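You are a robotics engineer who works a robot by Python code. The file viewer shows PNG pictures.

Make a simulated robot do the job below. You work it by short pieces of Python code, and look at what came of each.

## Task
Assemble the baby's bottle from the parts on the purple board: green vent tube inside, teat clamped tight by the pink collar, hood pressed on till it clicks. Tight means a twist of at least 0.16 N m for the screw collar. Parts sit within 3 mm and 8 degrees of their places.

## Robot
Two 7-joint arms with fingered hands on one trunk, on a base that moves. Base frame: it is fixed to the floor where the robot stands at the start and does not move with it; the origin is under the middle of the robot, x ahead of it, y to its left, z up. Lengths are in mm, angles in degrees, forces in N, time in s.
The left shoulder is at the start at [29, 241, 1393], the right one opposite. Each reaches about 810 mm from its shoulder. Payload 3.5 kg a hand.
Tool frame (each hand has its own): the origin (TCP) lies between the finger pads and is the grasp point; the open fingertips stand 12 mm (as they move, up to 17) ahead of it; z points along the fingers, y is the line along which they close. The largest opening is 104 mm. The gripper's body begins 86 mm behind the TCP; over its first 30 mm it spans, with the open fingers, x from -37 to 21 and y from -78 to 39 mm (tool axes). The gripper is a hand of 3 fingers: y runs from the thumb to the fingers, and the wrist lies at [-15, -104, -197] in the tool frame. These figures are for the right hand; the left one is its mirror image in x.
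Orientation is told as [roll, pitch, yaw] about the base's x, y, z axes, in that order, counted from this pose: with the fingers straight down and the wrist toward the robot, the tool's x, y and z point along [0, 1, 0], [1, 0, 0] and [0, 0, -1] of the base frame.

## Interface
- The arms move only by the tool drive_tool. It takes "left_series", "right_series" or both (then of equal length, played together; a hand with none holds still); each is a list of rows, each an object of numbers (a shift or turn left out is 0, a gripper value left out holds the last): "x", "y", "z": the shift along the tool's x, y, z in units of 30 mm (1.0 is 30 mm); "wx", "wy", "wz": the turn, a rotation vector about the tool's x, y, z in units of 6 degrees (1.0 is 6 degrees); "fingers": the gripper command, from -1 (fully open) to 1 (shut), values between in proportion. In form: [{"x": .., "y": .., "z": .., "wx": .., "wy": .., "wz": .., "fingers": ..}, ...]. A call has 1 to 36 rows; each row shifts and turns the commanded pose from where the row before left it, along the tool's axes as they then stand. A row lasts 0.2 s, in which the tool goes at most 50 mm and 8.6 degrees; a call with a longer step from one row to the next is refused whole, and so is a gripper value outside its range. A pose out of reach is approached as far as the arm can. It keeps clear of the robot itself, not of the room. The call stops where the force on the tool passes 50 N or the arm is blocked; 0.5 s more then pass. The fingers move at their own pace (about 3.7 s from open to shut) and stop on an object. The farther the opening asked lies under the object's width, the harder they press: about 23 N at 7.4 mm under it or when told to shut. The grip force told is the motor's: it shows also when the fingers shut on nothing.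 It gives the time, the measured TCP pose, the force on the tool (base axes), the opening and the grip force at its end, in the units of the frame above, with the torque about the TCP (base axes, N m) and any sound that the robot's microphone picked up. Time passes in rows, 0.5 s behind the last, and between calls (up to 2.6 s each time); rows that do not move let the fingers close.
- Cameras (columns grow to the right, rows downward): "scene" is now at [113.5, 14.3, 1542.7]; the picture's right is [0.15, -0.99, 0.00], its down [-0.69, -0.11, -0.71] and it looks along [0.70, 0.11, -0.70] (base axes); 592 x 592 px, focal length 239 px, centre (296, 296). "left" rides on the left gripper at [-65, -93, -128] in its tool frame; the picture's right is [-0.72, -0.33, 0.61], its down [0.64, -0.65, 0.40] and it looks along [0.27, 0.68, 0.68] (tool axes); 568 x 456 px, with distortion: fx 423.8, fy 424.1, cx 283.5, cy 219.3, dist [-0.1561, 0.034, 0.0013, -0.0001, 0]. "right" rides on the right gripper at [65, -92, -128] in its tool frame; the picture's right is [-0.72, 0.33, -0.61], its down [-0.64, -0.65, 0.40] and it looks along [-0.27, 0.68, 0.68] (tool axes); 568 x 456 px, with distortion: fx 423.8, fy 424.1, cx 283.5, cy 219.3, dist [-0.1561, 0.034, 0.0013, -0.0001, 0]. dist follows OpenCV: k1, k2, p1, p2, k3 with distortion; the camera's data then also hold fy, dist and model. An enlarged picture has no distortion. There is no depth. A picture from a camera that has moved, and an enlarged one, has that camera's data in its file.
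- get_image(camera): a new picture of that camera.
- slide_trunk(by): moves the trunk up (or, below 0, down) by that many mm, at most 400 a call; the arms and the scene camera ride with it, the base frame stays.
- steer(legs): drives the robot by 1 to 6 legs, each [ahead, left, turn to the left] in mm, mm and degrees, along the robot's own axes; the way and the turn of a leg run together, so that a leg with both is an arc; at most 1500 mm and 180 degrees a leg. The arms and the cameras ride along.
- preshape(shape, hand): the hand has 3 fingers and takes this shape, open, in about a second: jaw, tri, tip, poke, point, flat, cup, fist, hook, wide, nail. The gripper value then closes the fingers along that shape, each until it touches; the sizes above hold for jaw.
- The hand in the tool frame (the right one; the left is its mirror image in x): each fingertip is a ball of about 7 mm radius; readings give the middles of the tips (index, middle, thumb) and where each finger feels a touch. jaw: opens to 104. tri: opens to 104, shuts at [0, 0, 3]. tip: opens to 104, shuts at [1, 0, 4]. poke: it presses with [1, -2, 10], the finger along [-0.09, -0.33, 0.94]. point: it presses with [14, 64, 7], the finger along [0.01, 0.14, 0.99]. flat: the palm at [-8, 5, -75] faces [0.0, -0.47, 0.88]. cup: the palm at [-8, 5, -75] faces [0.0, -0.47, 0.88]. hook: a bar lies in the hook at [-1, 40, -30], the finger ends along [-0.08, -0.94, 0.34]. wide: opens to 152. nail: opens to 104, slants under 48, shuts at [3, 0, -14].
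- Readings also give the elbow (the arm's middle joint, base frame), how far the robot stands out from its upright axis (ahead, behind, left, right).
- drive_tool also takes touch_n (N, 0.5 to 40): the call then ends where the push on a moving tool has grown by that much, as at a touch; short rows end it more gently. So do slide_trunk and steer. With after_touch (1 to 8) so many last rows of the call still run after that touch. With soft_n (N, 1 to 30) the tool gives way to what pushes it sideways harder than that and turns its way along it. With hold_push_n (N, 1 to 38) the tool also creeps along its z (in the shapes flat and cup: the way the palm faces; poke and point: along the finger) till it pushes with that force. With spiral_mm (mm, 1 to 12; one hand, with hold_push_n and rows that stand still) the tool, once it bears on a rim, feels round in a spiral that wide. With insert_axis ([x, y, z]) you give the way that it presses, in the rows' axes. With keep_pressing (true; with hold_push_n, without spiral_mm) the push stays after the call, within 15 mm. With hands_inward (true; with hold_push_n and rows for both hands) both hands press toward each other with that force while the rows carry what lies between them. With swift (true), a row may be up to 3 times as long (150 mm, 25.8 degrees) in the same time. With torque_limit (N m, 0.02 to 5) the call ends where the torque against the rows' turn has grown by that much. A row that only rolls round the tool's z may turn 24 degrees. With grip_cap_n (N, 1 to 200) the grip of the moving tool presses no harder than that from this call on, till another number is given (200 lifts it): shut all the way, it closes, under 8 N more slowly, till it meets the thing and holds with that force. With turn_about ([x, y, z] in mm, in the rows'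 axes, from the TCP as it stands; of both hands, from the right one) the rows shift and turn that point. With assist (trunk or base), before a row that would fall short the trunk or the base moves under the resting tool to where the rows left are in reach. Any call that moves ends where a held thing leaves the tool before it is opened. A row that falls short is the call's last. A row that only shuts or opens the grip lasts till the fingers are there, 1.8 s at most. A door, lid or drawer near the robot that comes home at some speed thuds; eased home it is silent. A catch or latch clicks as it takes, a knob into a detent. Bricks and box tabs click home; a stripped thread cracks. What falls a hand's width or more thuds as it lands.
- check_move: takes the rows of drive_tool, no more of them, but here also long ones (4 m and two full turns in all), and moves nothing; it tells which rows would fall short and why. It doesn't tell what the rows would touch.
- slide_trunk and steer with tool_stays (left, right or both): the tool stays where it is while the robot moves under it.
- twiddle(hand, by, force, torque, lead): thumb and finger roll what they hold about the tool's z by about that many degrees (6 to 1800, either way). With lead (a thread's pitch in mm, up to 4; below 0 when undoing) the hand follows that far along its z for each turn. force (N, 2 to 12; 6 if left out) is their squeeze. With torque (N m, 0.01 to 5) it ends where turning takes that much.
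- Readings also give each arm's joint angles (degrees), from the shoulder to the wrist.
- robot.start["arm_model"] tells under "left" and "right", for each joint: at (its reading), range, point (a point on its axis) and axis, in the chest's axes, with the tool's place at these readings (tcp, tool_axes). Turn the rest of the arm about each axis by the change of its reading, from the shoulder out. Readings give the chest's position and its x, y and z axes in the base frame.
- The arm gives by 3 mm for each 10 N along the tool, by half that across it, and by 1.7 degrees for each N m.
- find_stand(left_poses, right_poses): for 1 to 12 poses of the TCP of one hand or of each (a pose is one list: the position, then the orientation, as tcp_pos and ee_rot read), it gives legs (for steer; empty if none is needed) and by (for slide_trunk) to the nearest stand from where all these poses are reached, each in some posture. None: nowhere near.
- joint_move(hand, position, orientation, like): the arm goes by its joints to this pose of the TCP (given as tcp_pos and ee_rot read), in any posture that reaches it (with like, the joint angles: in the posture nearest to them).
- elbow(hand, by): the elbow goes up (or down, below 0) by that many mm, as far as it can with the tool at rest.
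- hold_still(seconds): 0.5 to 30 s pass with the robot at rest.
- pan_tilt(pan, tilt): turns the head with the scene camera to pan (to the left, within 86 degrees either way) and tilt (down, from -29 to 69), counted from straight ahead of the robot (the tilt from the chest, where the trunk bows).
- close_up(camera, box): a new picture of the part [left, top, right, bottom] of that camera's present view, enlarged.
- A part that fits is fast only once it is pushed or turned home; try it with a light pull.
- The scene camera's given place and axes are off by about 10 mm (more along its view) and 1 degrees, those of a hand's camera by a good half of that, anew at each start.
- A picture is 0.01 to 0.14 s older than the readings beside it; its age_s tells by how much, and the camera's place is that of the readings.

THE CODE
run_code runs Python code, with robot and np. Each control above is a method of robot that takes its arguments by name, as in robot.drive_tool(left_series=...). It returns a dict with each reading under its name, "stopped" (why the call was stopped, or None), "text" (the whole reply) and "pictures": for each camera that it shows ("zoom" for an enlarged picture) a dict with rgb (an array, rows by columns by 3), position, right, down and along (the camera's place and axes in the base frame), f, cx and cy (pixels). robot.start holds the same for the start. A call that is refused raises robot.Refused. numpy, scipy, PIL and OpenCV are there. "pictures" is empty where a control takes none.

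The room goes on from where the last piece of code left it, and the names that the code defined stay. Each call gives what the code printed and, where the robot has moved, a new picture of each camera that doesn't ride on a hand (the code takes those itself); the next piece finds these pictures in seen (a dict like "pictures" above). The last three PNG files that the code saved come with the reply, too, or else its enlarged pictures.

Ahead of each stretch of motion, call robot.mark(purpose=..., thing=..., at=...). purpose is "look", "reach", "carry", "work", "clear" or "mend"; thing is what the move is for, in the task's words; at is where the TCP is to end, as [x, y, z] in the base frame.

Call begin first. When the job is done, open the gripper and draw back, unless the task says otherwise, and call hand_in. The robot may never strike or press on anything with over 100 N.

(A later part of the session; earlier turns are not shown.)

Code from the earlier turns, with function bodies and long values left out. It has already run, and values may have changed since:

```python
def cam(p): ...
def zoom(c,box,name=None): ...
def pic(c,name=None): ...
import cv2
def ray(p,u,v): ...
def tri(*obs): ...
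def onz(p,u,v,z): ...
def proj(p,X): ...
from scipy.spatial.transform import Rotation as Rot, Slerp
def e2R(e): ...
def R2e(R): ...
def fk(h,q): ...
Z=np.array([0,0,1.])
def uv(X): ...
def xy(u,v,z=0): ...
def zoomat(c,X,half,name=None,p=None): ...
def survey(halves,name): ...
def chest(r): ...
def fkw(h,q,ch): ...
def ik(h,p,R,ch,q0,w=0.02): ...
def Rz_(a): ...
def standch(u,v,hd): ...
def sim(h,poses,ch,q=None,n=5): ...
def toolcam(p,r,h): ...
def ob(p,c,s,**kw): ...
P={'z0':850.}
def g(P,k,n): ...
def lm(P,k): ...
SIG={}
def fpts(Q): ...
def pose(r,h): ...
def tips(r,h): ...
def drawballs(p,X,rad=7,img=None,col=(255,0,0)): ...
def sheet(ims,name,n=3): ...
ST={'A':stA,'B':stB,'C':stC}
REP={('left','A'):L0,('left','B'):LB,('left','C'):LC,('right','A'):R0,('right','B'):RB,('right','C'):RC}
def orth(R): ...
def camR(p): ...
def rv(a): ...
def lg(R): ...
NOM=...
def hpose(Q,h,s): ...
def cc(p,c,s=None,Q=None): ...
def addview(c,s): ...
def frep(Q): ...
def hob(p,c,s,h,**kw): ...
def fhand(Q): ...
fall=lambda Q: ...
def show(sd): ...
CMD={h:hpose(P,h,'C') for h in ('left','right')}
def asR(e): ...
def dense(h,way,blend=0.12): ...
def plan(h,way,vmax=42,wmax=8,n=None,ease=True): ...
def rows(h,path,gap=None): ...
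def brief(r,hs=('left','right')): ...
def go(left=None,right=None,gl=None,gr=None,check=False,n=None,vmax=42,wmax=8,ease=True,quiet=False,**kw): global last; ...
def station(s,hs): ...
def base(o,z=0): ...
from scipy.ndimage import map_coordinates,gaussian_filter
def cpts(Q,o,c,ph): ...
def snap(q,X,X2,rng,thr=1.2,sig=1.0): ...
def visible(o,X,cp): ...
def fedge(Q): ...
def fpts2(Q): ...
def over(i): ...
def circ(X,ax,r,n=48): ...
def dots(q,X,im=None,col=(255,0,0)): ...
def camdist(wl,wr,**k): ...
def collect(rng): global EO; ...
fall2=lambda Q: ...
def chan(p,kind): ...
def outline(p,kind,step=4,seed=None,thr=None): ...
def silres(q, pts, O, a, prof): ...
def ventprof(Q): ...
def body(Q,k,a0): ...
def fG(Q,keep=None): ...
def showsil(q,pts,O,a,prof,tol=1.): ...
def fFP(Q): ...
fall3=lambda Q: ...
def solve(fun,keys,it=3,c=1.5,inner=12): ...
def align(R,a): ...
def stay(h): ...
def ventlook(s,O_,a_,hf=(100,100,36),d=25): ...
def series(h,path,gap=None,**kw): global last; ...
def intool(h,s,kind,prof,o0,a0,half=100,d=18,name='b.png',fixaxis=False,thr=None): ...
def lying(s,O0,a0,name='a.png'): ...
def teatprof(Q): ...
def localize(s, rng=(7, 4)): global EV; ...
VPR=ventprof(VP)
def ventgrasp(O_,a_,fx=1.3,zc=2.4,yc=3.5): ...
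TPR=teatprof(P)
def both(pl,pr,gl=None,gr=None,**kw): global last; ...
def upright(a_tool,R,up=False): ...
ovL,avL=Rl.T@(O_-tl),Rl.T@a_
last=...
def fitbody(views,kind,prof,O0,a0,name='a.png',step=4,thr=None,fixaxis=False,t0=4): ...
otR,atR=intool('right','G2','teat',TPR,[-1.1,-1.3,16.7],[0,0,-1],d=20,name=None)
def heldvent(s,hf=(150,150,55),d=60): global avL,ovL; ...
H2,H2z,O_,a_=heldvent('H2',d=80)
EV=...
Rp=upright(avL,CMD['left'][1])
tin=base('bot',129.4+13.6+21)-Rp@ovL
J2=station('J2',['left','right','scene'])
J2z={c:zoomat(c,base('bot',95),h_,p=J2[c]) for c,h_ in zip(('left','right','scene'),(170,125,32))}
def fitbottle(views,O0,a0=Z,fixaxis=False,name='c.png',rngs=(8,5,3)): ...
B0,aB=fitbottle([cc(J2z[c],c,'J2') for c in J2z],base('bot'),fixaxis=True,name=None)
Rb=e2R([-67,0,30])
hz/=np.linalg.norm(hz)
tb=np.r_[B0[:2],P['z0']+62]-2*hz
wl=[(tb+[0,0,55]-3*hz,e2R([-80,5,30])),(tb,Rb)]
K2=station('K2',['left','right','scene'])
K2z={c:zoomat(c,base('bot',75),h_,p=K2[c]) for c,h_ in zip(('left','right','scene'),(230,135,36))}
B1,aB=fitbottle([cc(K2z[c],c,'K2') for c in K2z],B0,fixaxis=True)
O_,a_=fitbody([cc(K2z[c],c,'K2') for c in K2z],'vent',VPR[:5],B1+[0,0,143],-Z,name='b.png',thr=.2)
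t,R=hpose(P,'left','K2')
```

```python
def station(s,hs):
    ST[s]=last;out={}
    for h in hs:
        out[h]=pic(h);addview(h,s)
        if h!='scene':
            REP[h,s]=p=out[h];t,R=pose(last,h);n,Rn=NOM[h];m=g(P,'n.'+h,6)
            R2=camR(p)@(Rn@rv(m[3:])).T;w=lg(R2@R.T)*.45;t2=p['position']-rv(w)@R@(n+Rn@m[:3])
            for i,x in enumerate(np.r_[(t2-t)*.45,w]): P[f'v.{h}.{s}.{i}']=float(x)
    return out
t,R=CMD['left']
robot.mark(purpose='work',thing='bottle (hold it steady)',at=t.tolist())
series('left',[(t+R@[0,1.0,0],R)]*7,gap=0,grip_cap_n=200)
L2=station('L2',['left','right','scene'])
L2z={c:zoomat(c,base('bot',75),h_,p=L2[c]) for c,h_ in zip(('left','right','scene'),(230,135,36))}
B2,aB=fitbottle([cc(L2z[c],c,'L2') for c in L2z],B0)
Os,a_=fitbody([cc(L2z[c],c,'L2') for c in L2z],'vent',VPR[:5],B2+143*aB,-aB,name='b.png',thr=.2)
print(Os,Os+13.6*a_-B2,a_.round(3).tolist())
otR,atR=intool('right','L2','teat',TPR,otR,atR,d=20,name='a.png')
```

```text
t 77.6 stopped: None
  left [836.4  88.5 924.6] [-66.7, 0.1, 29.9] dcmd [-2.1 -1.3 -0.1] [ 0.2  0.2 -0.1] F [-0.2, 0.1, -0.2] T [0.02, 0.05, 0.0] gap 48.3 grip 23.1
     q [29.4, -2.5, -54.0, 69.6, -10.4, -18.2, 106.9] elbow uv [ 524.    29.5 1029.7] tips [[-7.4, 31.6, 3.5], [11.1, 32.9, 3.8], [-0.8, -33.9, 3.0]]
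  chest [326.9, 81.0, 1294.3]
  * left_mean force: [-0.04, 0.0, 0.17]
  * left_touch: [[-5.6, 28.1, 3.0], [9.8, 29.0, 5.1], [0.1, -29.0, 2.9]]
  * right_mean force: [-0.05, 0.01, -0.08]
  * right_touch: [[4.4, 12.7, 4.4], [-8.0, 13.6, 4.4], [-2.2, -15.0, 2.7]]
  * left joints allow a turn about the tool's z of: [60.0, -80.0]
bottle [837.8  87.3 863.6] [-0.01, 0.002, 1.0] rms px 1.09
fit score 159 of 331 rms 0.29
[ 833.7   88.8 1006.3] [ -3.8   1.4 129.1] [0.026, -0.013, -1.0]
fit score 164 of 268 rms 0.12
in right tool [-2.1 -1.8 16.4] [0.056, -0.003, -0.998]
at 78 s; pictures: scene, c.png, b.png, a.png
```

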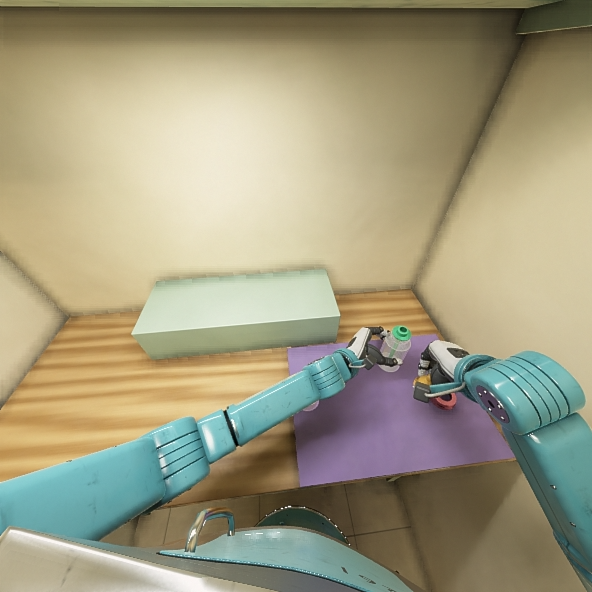

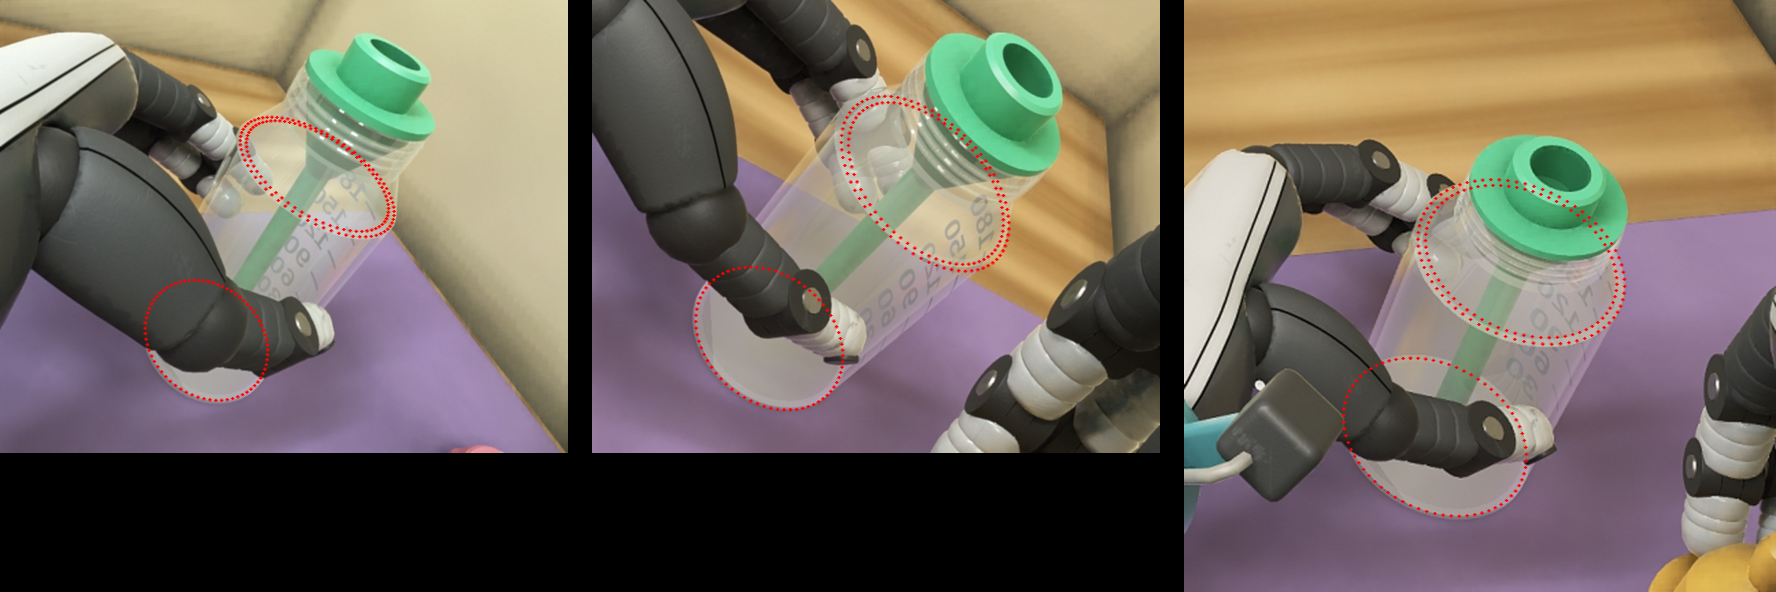

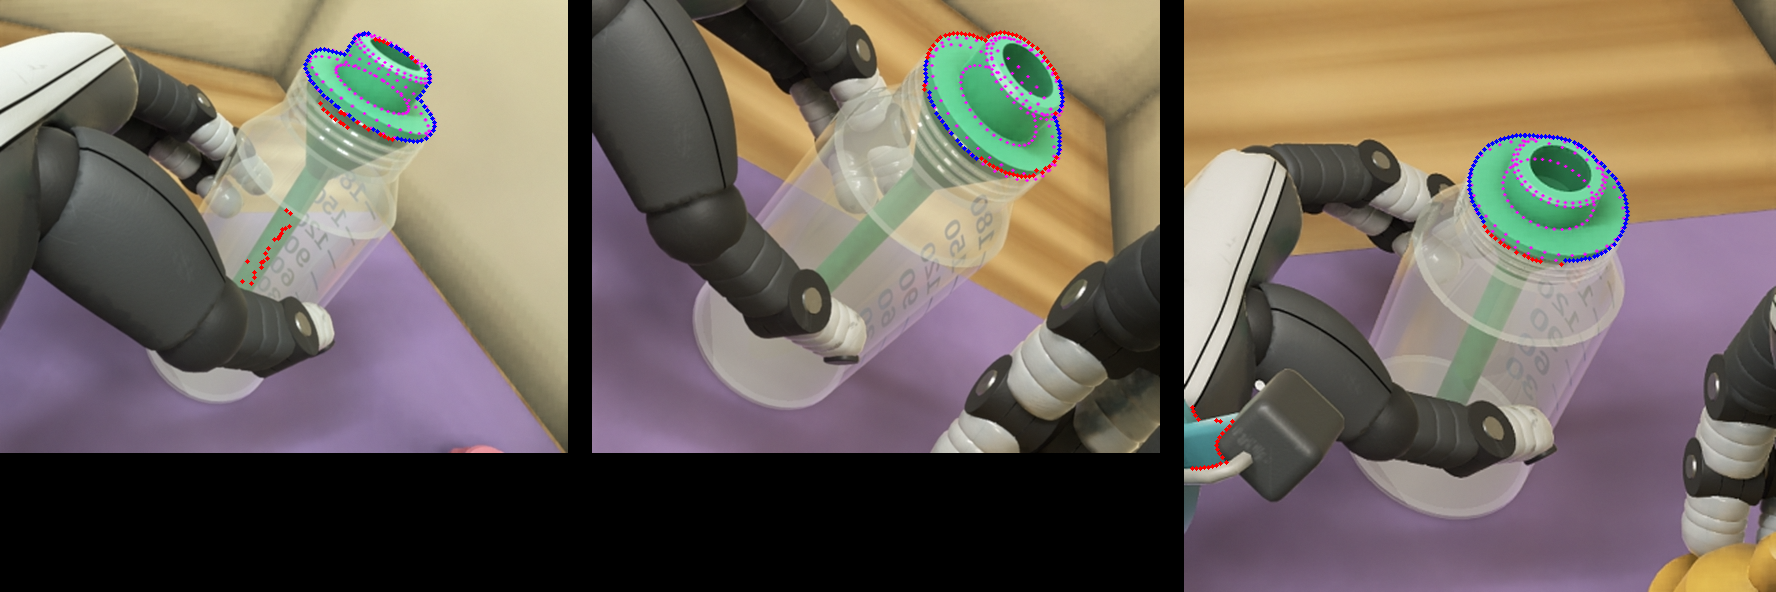

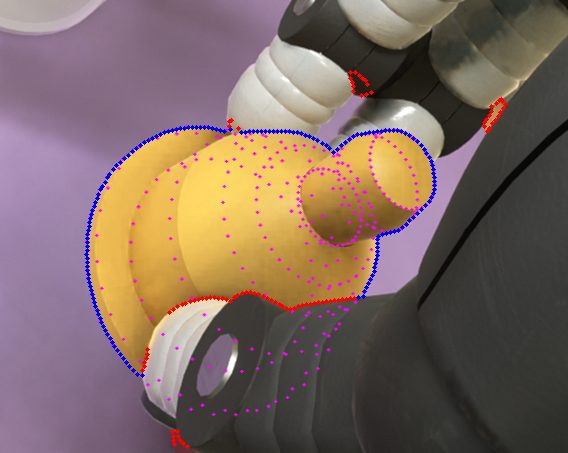

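```python
CMD['right']=hpose(P,'right','L2')
aB=np.array([-.016,.006,1.]);aB/=np.linalg.norm(aB)
def aim(a_tool,R,b):
    a=R@a_tool;v=np.cross(a,b);s_=np.linalg.norm(v)
    return Rot.from_rotvec(v/max(s_,1e-9)*np.arctan2(s_,a@b)).as_matrix()@R
Rt=aim(atR,e2R([0,0,20]),aB);tt=Os+[.5,0,0]+7*aB-Rt@otR
t=CMD['right'][0];wr=[(t+(tt-t)*[.4,.4,0]+[0,0,tt[2]-t[2]+4],Rt),(tt,Rt)]
robot.mark(purpose='carry',thing='teat',at=(tt-[0,0,18]).tolist())
go(right=wr,vmax=25)
def pair(s,hf=(90,130,20),zc=150):
    S_=station(s,['left','right','scene'])
    zz={c:zoomat(c,np.r_[Os[:2],P['z0']+zc],h_,p=S_[c]) for c,h_ in zip(('left','right','scene'),hf)}
    sheet([v['rgb'] for v in zz.values()],'a.png');return {c:cc(zz[c],c,s) for c in zz}
M2=pair('M2')
```

```text
t 79.4 stopped: None
  right [ 833.    90.5 1031.2] [2.6, -0.3, 19.8] dcmd [-2.1 -0.2  1.4] [-0.   0.2 -0.2] F [0.1, 0.1, 0.7] T [0.0, 0.05, 0.01] gap 22.9 grip 6.3
     q [34.4, 16.9, -23.3, 114.8, 14.1, -100.6, 31.0] elbow uv [ 413.1 -482.4 1056. ] tips [[5.5, 18.3, 3.7], [-11.7, 18.1, 2.9], [-0.9, -21.0, 2.6]]
  chest [327.0, 81.1, 1294.3]
  * left_touch: [[-6.3, 28.1, 2.4], [10.2, 28.3, 5.3], [0.0, -29.5, 2.1]]
  * right_touch: [[4.0, 13.2, 4.3], [-8.0, 13.0, 3.6], [-1.5, -15.0, 4.0]]
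  * right joints allow a turn about the tool's z of: [30.0, -210.0]
at 79 s; pictures: scene, a.png
```

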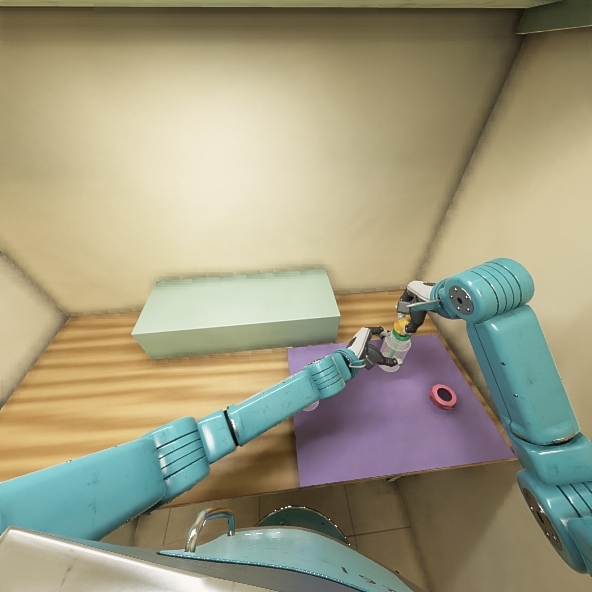

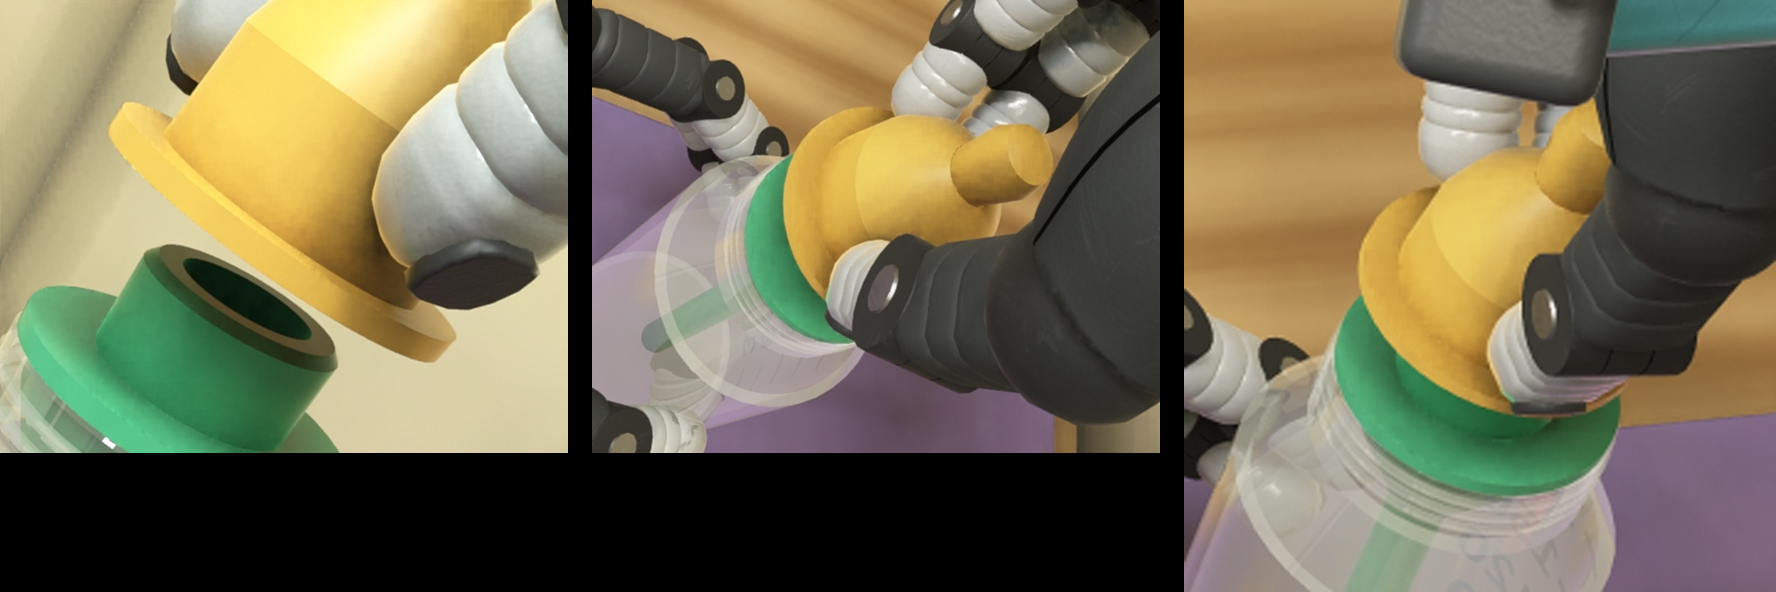

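```python
def isobj(c,kind):
    R_,G_c,B_=c[...,0],c[...,1],c[...,2];m=c.max(-1)+8
    if kind=='vent': return ((G_c-R_)/m>.22)&(G_c>B_+8)
    if kind=='teat': return ((R_-B_)/m>.45)&(R_>G_c)&((G_c-B_)/m>.25)
    if kind=='col': return ((R_-G_c)/m>.18)&((G_c-B_)/m<.08)&((R_-B_)/m>.12)
    return np.ones(R_.shape,bool)
def edgepts(q,O,a,prof,kind,rng_mm,step=5):
    prof=np.array(prof,float);H_,W_=q['rgb'].shape[:2];M=np.zeros((H_,W_),np.uint8)
    Pj=[proj(q,circ(O+d*a,a,r,48)) for d,r in prof]
    for i in range(len(prof)-1): cv2.fillConvexPoly(M,cv2.convexHull(np.round(np.vstack(Pj[i:i+2])).astype(np.int32)),1)
    rng=max(3,rng_mm*q['f']/((O-q['position'])@q['along']));im=gaussian_filter(q['rgb'].astype(float),(.9,.9,0));ss=np.arange(-rng-4,rng+4.01,.5);out=[np.zeros((0,2))]
    for k in cv2.findContours(M,cv2.RETR_EXTERNAL,cv2.CHAIN_APPROX_NONE)[0]:
        if len(k)<20: continue
        k=k[:,0].astype(float);t_=np.roll(k,-4,0)-np.roll(k,4,0);n=np.stack([-t_[:,1],t_[:,0]],1)/(np.linalg.norm(t_,axis=1)[:,None]+1e-9)
        if ((k-k.mean(0))*n).sum(1).mean()<0: n=-n
        k,n=k[::step],n[::step];ok=(k[:,0]>6)&(k[:,1]>6)&(k[:,0]<W_-7)&(k[:,1]<H_-7);k,n=k[ok],n[ok]
        if not len(k): continue
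        S=k[:,None]+n[:,None]*ss[None,:,None];pr=np.stack([map_coordinates(im[...,j],[S[...,1],S[...,0]],order=1,mode='nearest') for j in range(3)],-1)
        gr=np.linalg.norm(np.gradient(pr,.5,axis=1),axis=-1);io=isobj(pr,kind)
        good=np.roll(io,7,1)&(~np.roll(io,-7,1) if kind!='any' else True);good[:,:8]=False;good[:,-8:]=False
        sc=gr*good*np.exp(-.5*(ss/rng)**2);i=sc.argmax(1);j=np.arange(len(i))
        ok=(sc[j,i]>2.5)&(gr[j,i]>=gr[j,i-1])&(gr[j,i]>=gr[j,np.minimum(i+1,len(ss)-1)])
        out.append((k+n*ss[i][:,None])[ok])
    return np.vstack(out)
def joint(views,s,bodies,name='b.png',rngs=(3,1.5,.8),asig=3.):
    # bodies: list of (kind,prof,O0,a0[,axis sigma]); the station's camera poses are fitted too
    ks=[]
    for b,B_ in enumerate(bodies):
        for i in range(5): P[f'j{b}_{i}']=float(B_[2][i]) if i<3 else 0.;ks.append(f'j{b}_{i}')
    vk=[k for k in P if k.startswith('v.') and k.split('.')[2]==s and k.split('.')[1] in views]
    for k in vk: SIG[k]=.8 if int(k[-1])<3 else .1
    V0={k:P[k] for k in vk};sig={k:SIG.pop(k) for k in vk}
    for rng in rngs:
        E={(c,b):edgepts(cc(q,c,s) if c!='scene' else cc(RAW[s,c],c,s),*body(P,f'j{b}_',B_[3]),B_[1],B_[0],rng) for c,q in views.items() for b,B_ in enumerate(bodies)}
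        def f(Q):
            qs={c:cc(RAW[s,c],c,s,Q) for c in views}
            o=[silres(qs[c],p_,*body(Q,f'j{b}_',bodies[b][3]),bodies[b][1])/.25 for (c,b),p_ in E.items() if len(p_)]
            o+=[[(Q[k]-V0[k])/sig[k] for k in vk]]+[np.r_[(g(Q,f'j{b}_',3)-B_[2])/5,g(Q,f'j{b}_',5)[3:]/(B_[4] if len(B_)>4 else asig)] for b,B_ in enumerate(bodies)]
            return np.concatenate(o)
        solve(f,ks+vk,it=2,c=1.2)
    SIG.update(sig);res=[body(P,f'j{b}_',B_[3]) for b,B_ in enumerate(bodies)]
    print('pts',{k:len(v) for k,v in E.items()},'rms mm %.2f'%(np.sqrt(np.median(f(P)**2))*.25))
    if name:
        ims=[]
        for c in views:
            q=cc(RAW[s,c],c,s);q=dict(q)
            for b,B_ in enumerate(bodies):
                if len(E[c,b]): q['rgb']=showsil(q,E[c,b],*res[b],B_[1],.4)
            ims.append(q['rgb'])
        sheet(ims,name)
    for k in ks: del P[k]
    return res
RAW={}
def pair(s,hf=(120,130,20),zc=148,X=None,name='a.png'):
    S_=station(s,['left','right','scene'])
    for c,h_ in zip(('left','right','scene'),hf): RAW[s,c]=zoomat(c,np.r_[Os[:2],P['z0']+zc] if X is None else X,h_,p=S_[c])
    zz={c:RAW[s,c] for c in S_};sheet([v['rgb'] for v in zz.values()],name);return zz
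M2=pair('M2');t,R=hpose(P,'right','M2')
VT=[(0,10.6),(1.3,11.9)]+VPR[2:5]
(Ot,at),(Os,as_)=joint(M2,'M2',[('teat',TPR,t+R@otR,R@atR),('vent',VT,Os,-aB)])
t,R=hpose(P,'right','M2');print('teat-stub',Ot-Os,at.round(3).tolist(),(-as_).round(3).tolist(),'stub',Os,'teat in tool',R.T@(Ot-t),(R.T@at).round(3).tolist(),t)
```

```text
pts {('left', 0): 88, ('left', 1): 93, ('right', 0): 56, ('right', 1): 46, ('scene', 0): 60, ('scene', 1): 77} rms mm 0.05
teat-stub [-1.8  1.7  7.5] [-0.001, -0.072, 0.997] [-0.015, 0.011, 1.0] stub [ 833.2   88.8 1006.8] teat in tool [-0.7 -1.6 16.3] [-0.023, -0.021, -1.0] [ 832.9   90.9 1030.6]
at 79 s; pictures: a.png, b.png
```

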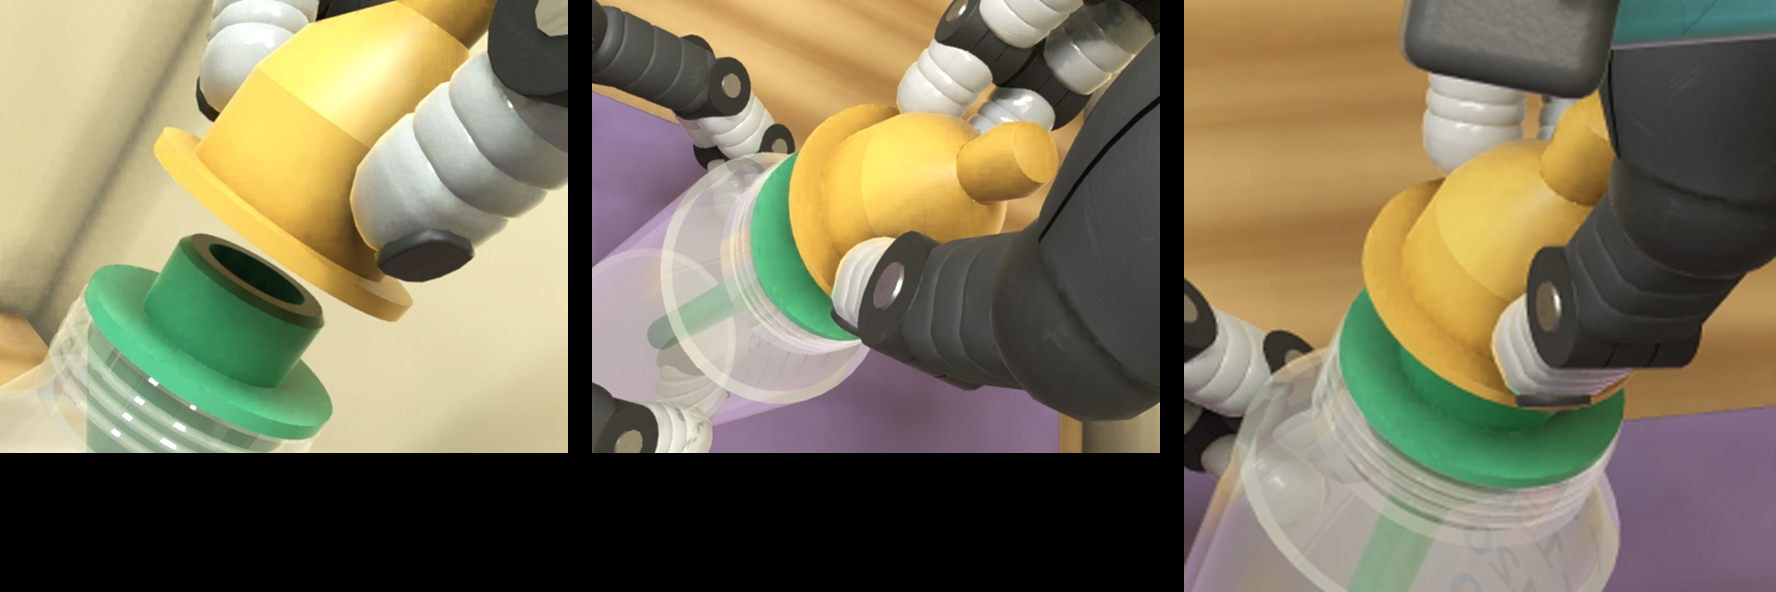

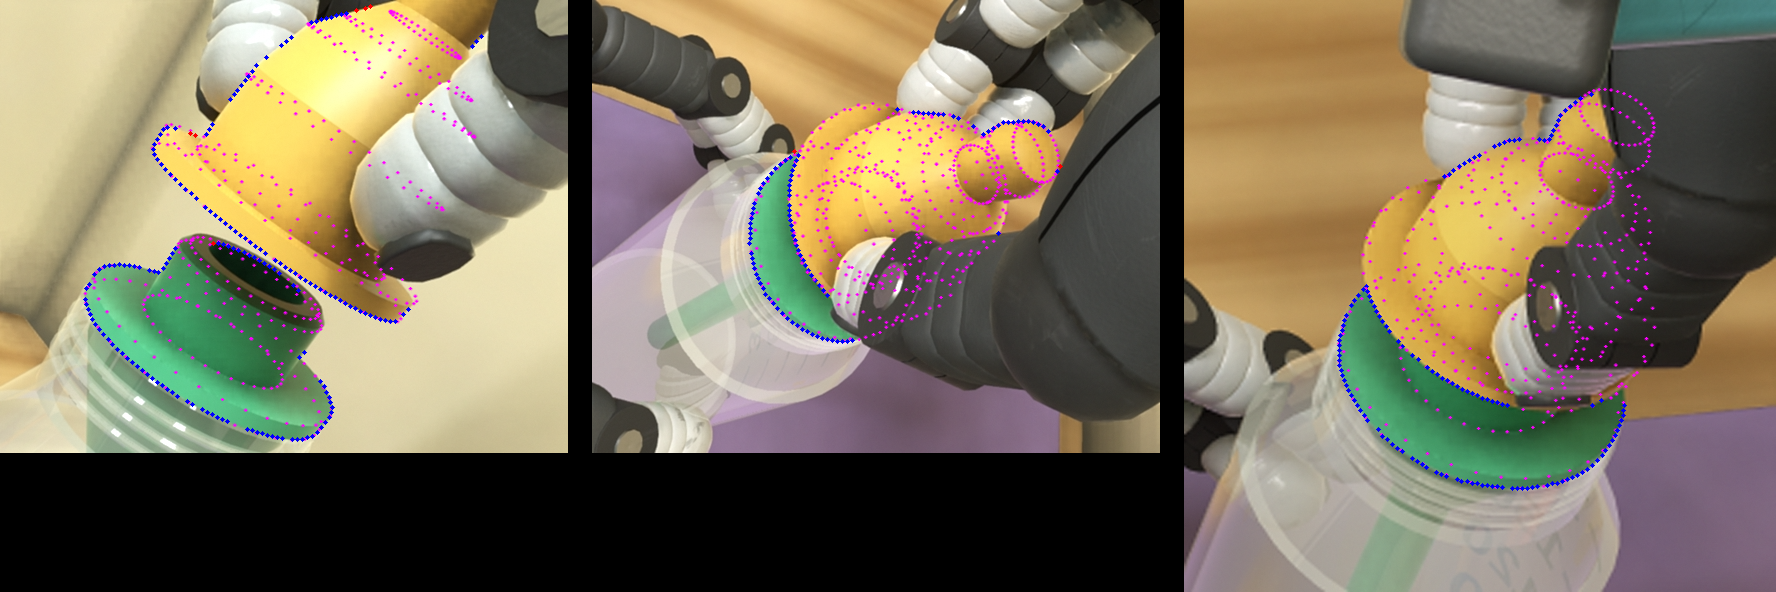

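```python
t,R=CMD['right']=hpose(P,'right','M2');otR,atR=R.T@(Ot-t),R.T@at;aB=-as_
Rt=aim(atR,R,aB);f_=lambda h_:Os+[.3,0,0]+h_*aB-Rt@otR
series('right',plan('right',[(f_(3.5),Rt)],n=2,ease=False)+[(f_(h_),Rt) for h_ in (1.5,-1,-4,-7,-9,-10.5)],touch_n=3)
N2=pair('N2',zc=140);t,R=hpose(P,'right','N2')
(Ot,at),(Os,as_)=joint(N2,'N2',[('teat',TPR,t+R@otR,R@atR),('vent',VT[2:],Os,-aB,.7)])
print('teat-stub',Ot-Os,at.round(3).tolist(),(-as_).round(3).tolist(),'stub',Os,'teat in tool',R.T@(Ot-t))
```

```text
t 81.4 stopped: None
  right [ 835.7   89.8 1012.1] [-2.0, 0.3, 19.8] dcmd [ 0.8 -0.7 -0.5] [ 0.3 -0.2  0.2] F [-0.5, 0.0, 1.0] T [-0.02, -0.03, 0.0] gap 22.9 grip 6.2
     q [34.3, 17.1, -26.8, 112.5, 10.6, -99.8, 30.4] elbow uv [ 413.9 -481.9 1055.5] tips [[5.5, 18.3, 3.7], [-11.7, 18.1, 2.9], [-0.9, -21.0, 2.6]]
  chest [326.9, 81.0, 1294.3]
  * left_touch: [[-5.8, 28.4, 2.8], [10.0, 29.0, 4.8], [0.2, -28.6, 2.0]]
  * right_touch: [[4.4, 13.1, 3.8], [-7.9, 13.4, 3.7], [-0.6, -15.1, 3.5]]
  * right joints allow a turn about the tool's z of: [60.0, -200.0]
pts {('left', 0): 107, ('left', 1): 53, ('right', 0): 63, ('right', 1): 35, ('scene', 0): 66, ('scene', 1): 53} rms mm 0.05
teat-stub [  0.4  -0.8 -10.5] [-0.013, -0.004, 1.0] [-0.015, 0.01, 1.0] stub [ 834.3   88.4 1006.1] teat in tool [-1.2 -1.2 16.1]
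at 81 s; pictures: scene, a.png, b.png
```

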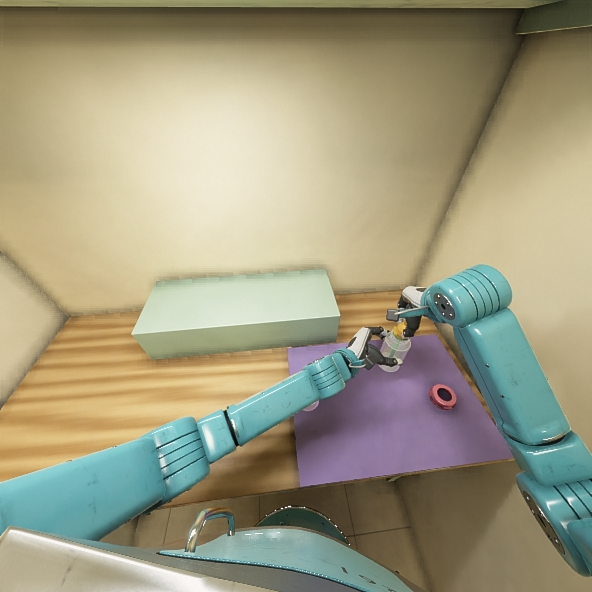

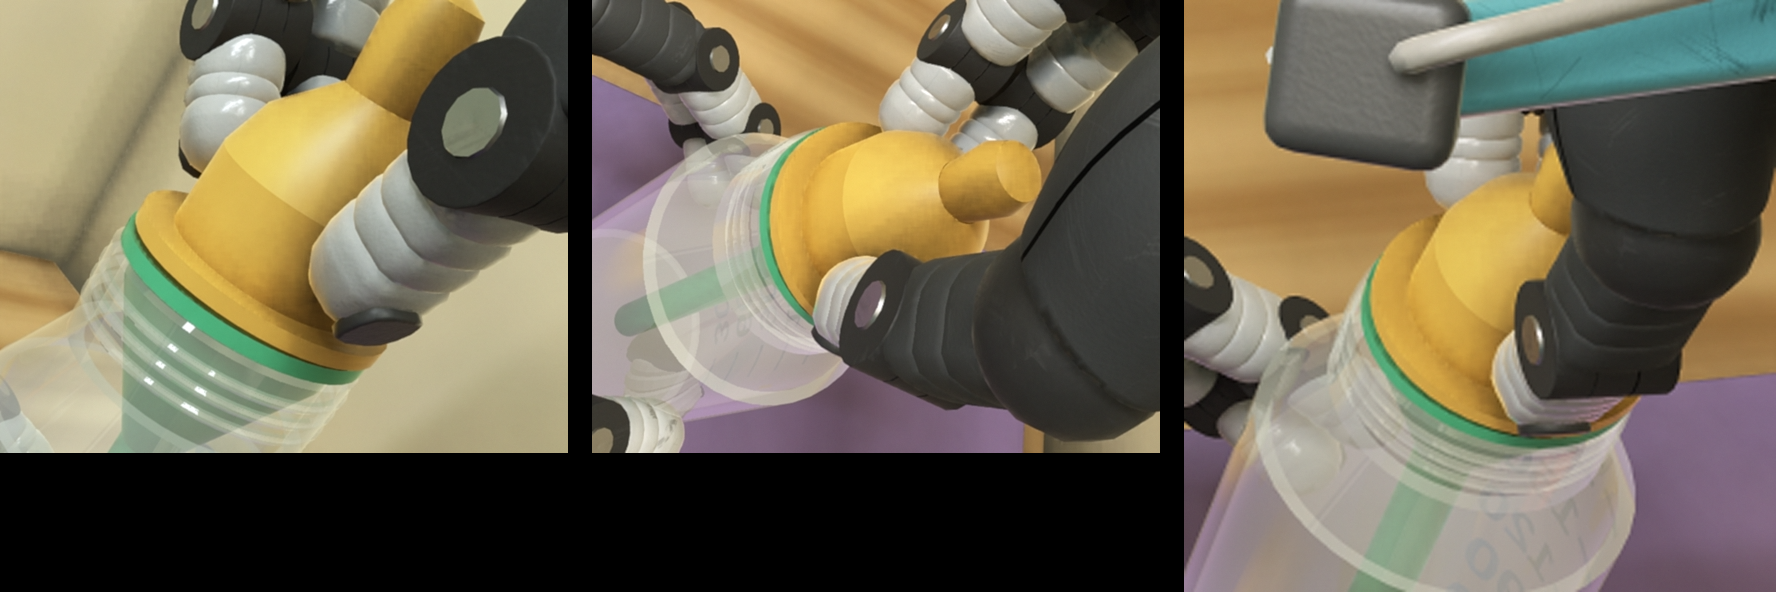

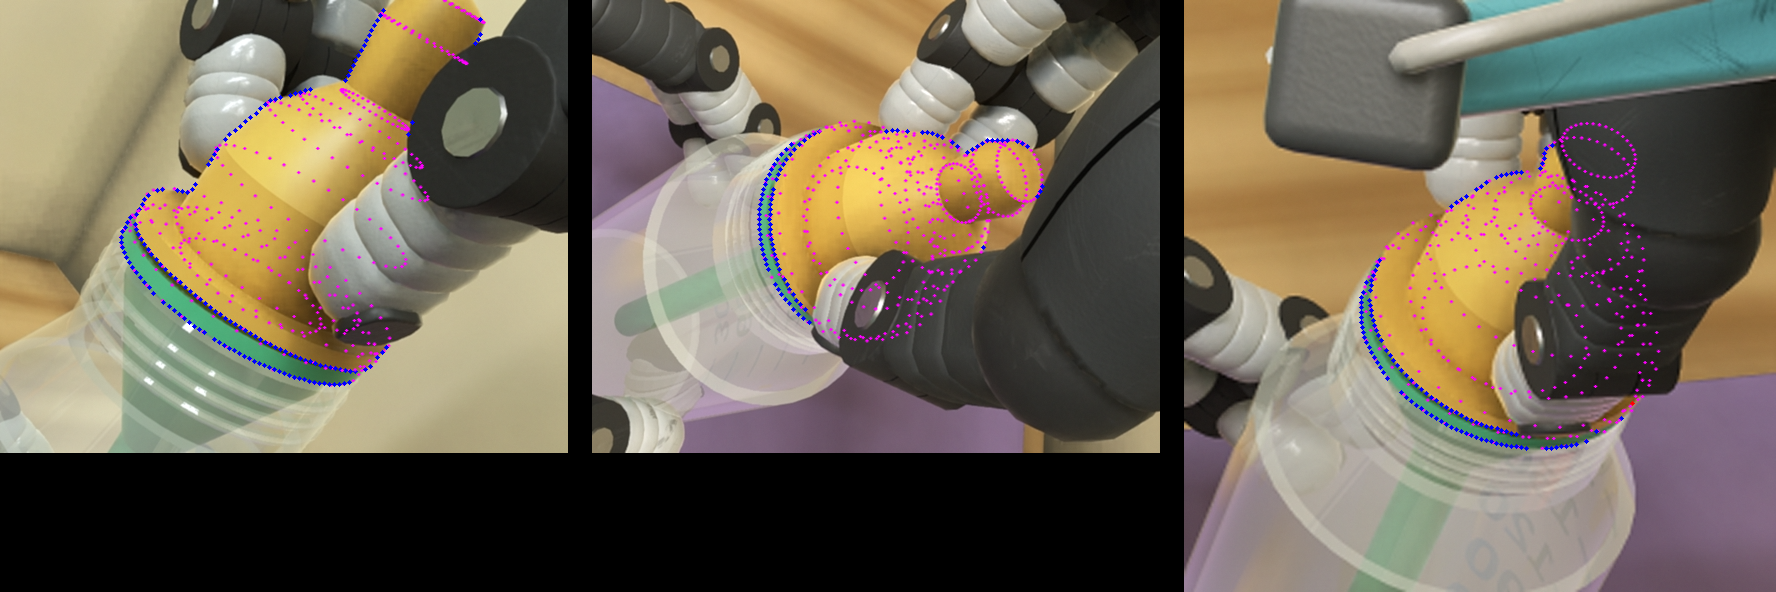

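```python
zc=zoomat('scene',base('col',9),22)
P.update(c1z=9.,c1r=28.5,c2r=25.,c2z=17.8,c3r=24.)
def colprof(Q): return [(0,Q['c1r']),(Q['c1z'],Q['c1r']),(Q['c1z'],Q['c2r']),(Q['c2z'],Q['c2r']),(Q['col_top'],Q['c3r'])]
tv=[cc(p,c,s) for p,c,s,o in EV if o=='col']+[cc(zc,'scene','N2')]
ks=['c1z','c1r','c2r','c2z','c3r'];P0=dict(P)
for rng in (2,1):
    tp=[edgepts(q,base('col'),Z,colprof(P),'col',rng) for q in tv]
    solve(lambda Q:np.r_[np.concatenate([silres(q,p_,base('col'),Z,colprof(Q))/.3 for q,p_ in zip(tv,tp) if len(p_)]),[(Q[k]-P0[k])/1. for k in ks]],ks,it=4)
CPR=colprof(P);print(np.array(CPR))
sheet([showsil(q,p_,base('col'),Z,CPR,.4) for q,p_ in [list(zip(tv,tp))[i] for i in (1,-2,-1)]],'b.png')
ch=chest(last);top=np.r_[Os[:2],0]
sim('right',[('up',top+[0,0,1060],[0,0,20]),('col',base('col',17),[0,0,10]),('colup',base('col',150),[0,0,40]),('over',top+[0,0,1062],[0,0,80])]+[('turn%d'%a,top+[0,0,1000],[0,0,a]) for a in (80,50,20,-10,-40,-50,-10,20,50,80,100)],ch)
```

```text
[[ 0.  28.4]
 [ 7.7 28.4]
 [ 7.7 25.5]
 [17.2 25.5]
 [18.8 24.4]]
right up err 0.0 [  39.   16.  -24.  115.   14. -107.   30.] elb [ 434. -483. 1069.] wr [ 624. -401. 1257.]
right col err 0.0 [  2.  30. -13. 117.   9. -75.  35.] elb [ 252. -506. 1027.] wr [ 526. -477. 1077.]
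right colup err 0.0 [ 14.  46.  -6. 126.  47. -83.  12.] elb [ 277. -587. 1089.] wr [ 523. -531. 1210.]
right over err 0.0 [ 47.  30. -25.  99.  64. -91. -22.] elb [ 430. -550. 1116.] wr [ 665. -499. 1259.]
right turn80 err 0.0 [ 41.  30. -26.  97.  61. -83. -27.] elb [ 409. -543. 1093.] wr [ 665. -499. 1197.]
right turn50 err 0.0 [ 34.  27. -25. 109.  38. -85.   6.] elb [ 393. -526. 1070.] wr [ 632. -456. 1197.]
right turn20 err 0.0 [ 33.  19. -27. 113.  13. -96.  32.] elb [ 402. -489. 1052.] wr [ 624. -401. 1197.]
right turn-10 err 0.0 [  35.   10.  -31.  108.   -8. -110.   54.] elb [ 428. -445. 1048.] wr [ 645. -351. 1197.]
right turn-40 err 0.0 [  34.  -10.  -19.   96.  -40. -115.   60.] elb [ 452. -346. 1051.] wr [ 689. -318. 1197.]
right turn-50 err 0.0 [  35.  -16.  -14.   90.  -49. -115.   65.] elb [ 461. -319. 1062.] wr [ 706. -312. 1197.]
right turn-10 err 0.0 [  28.   -6.  -16.  108.  -27. -104.   35.] elb [ 421. -360. 1030.] wr [ 645. -351. 1197.]
right turn20 err 0.0 [ 26.   2. -12. 113.  -2. -98.  12.] elb [ 404. -401. 1024.] wr [ 624. -401. 1197.]
right turn50 err 0.0 [ 29.   9.  -8. 109.  24. -95. -12.] elb [ 405. -442. 1034.] wr [ 632. -456. 1197.]
right turn80 err 0.0 [ 35.  13.  -7.  97.  46. -98. -38.] elb [ 424. -472. 1056.] wr [ 665. -499. 1197.]
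right turn100 err 0.0 [  42.   14.  -10.   86.   56. -103.  -56.] elb [ 446. -483. 1078.] wr [ 697. -516. 1197.]
at 81 s; pictures: b.png
```

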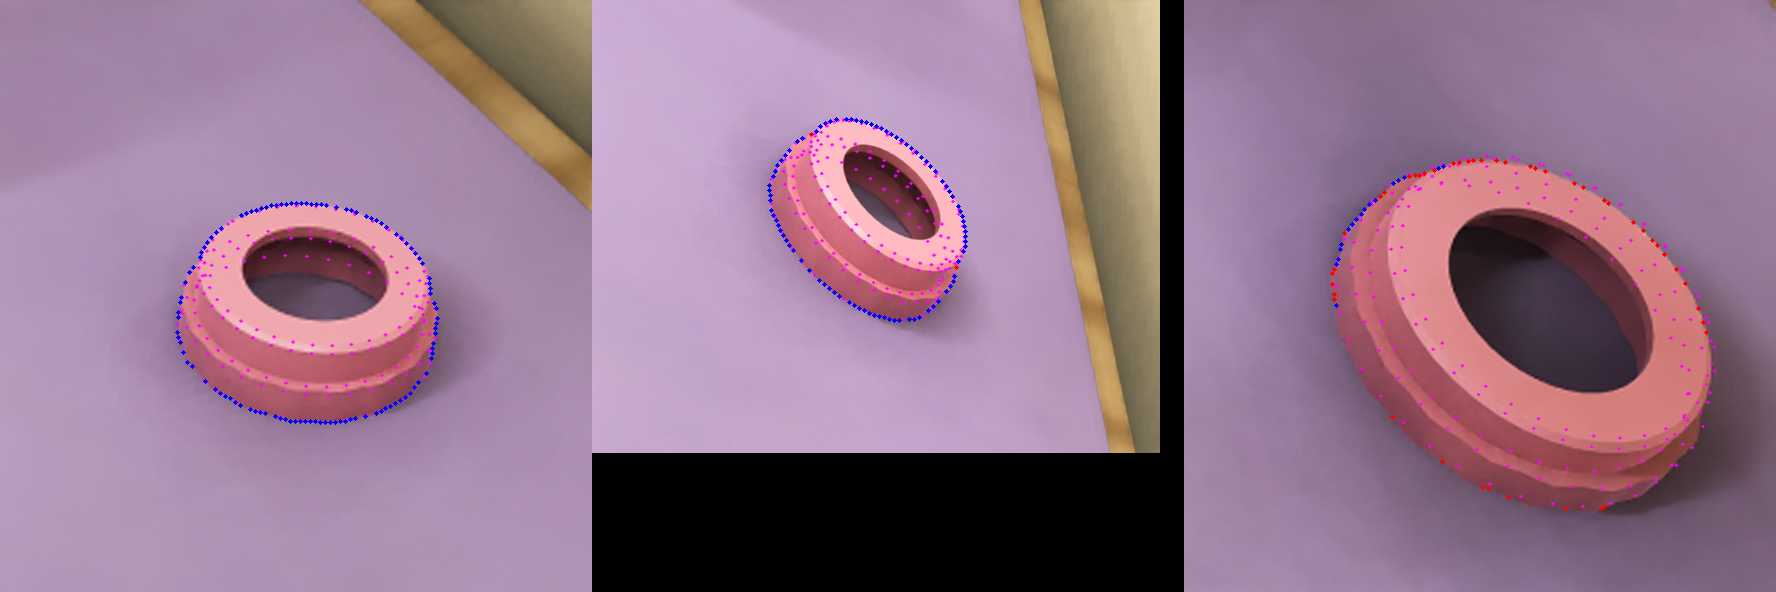

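```python
t,R=CMD['right']=hpose(P,'right','N2')
Rc=e2R([0,0,5]);tc=base('col',17)-Rc@[-1.2,0,0]
robot.mark(purpose='clear',thing='teat',at=(t+[0,0,48]).tolist())
series('right',[(t,R)],gap=44)
if not last['stopped']:
    robot.mark(purpose='reach',thing='pink collar',at=tc.tolist())
    go(right=[(t+[0,0,46],None),(t+(tc-t)*[.3,.3,0]+[0,0,48],e2R([0,0,14])),(t+(tc-t)*[.8,.8,0]+[0,0,-10],e2R([0,0,7])),(tc+[0,0,42],Rc)],vmax=32,gr=72)
O2_=station('O2',['left','right','scene'])
RAW['O2','right']=zoomat('right',base('col',9),100,p=O2_['right']);RAW['O2','scene']=zoomat('scene',base('col',9),24,p=O2_['scene']);RAW['O2','left']=zoomat('left',base('col',9),80,p=O2_['left'])
sheet([RAW['O2','right']['rgb'],zoomat('left',Os,120,p=O2_['left'])['rgb'],zoomat('scene',Os,22,p=O2_['scene'])['rgb']],'a.png')
P['c1z']=8.5;CPR=colprof(P)
((Oc,ac),)=joint({c:RAW['O2',c] for c in O2_},'O2',[('col',CPR,base('col'),Z,.05)])
print(Oc-base('col'),hpose(P,'right','O2')[0])
```

```text
t 82.8 stopped: None
  right [ 835.7   89.8 1012.2] [-2.0, 0.2, 19.8] dcmd [0.  0.6 0.1] [-0. -0.  0.] F [0.7, -1.1, 0.1] T [0.04, -0.01, 0.03] gap 40.8 grip 0.1
     q [34.3, 17.2, -26.7, 112.5, 10.6, -99.8, 30.4] elbow uv [ 413.9 -481.9 1055.5] tips [[6.6, 28.6, 4.3], [-10.7, 29.0, 3.5], [-0.9, -30.8, 2.5]]
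  chest [326.9, 81.0, 1294.3]
  * left_mean force: [-0.02, -0.03, -0.04]
  * left_touch: [[-5.6, 28.4, 3.1], [10.0, 29.0, 5.6], [0.5, -29.3, 2.0]]
  * right_mean force: [-0.19, 0.26, -0.2]
  * right joints allow a turn about the tool's z of: [60.0, -200.0]
t 85.2 stopped: None
  right [805.  -48.5 924.7] [0.2, 0.2, 5.4] dcmd [-0.2 -2.2  3. ] [0.2 0.2 0.4] F [0.1, 0.5, 0.6] T [0.03, 0.01, -0.03] gap 69.4 grip 0.1
     q [5.5, 28.0, -10.8, 122.8, 7.8, -86.2, 36.6] elbow uv [ 266.4 -500.7 1024.2] tips [[6.3, 41.8, 3.9], [-10.9, 42.6, 3.5], [-0.3, -44.2, 2.4]]
  chest [326.9, 81.0, 1294.3]
  * left_touch: [[-5.6, 27.9, 2.7], [10.0, 29.4, 5.7], [-0.4, -28.6, 2.4]]
  * right joints allow a turn about the tool's z of: [80.0, -230.0]
pts {('left', 0): 31, ('right', 0): 152, ('scene', 0): 96} rms mm 0.09
[-0.   0.6 -0.1] [805.  -48.1 923.4]
at 85 s; pictures: scene, a.png, b.png
```

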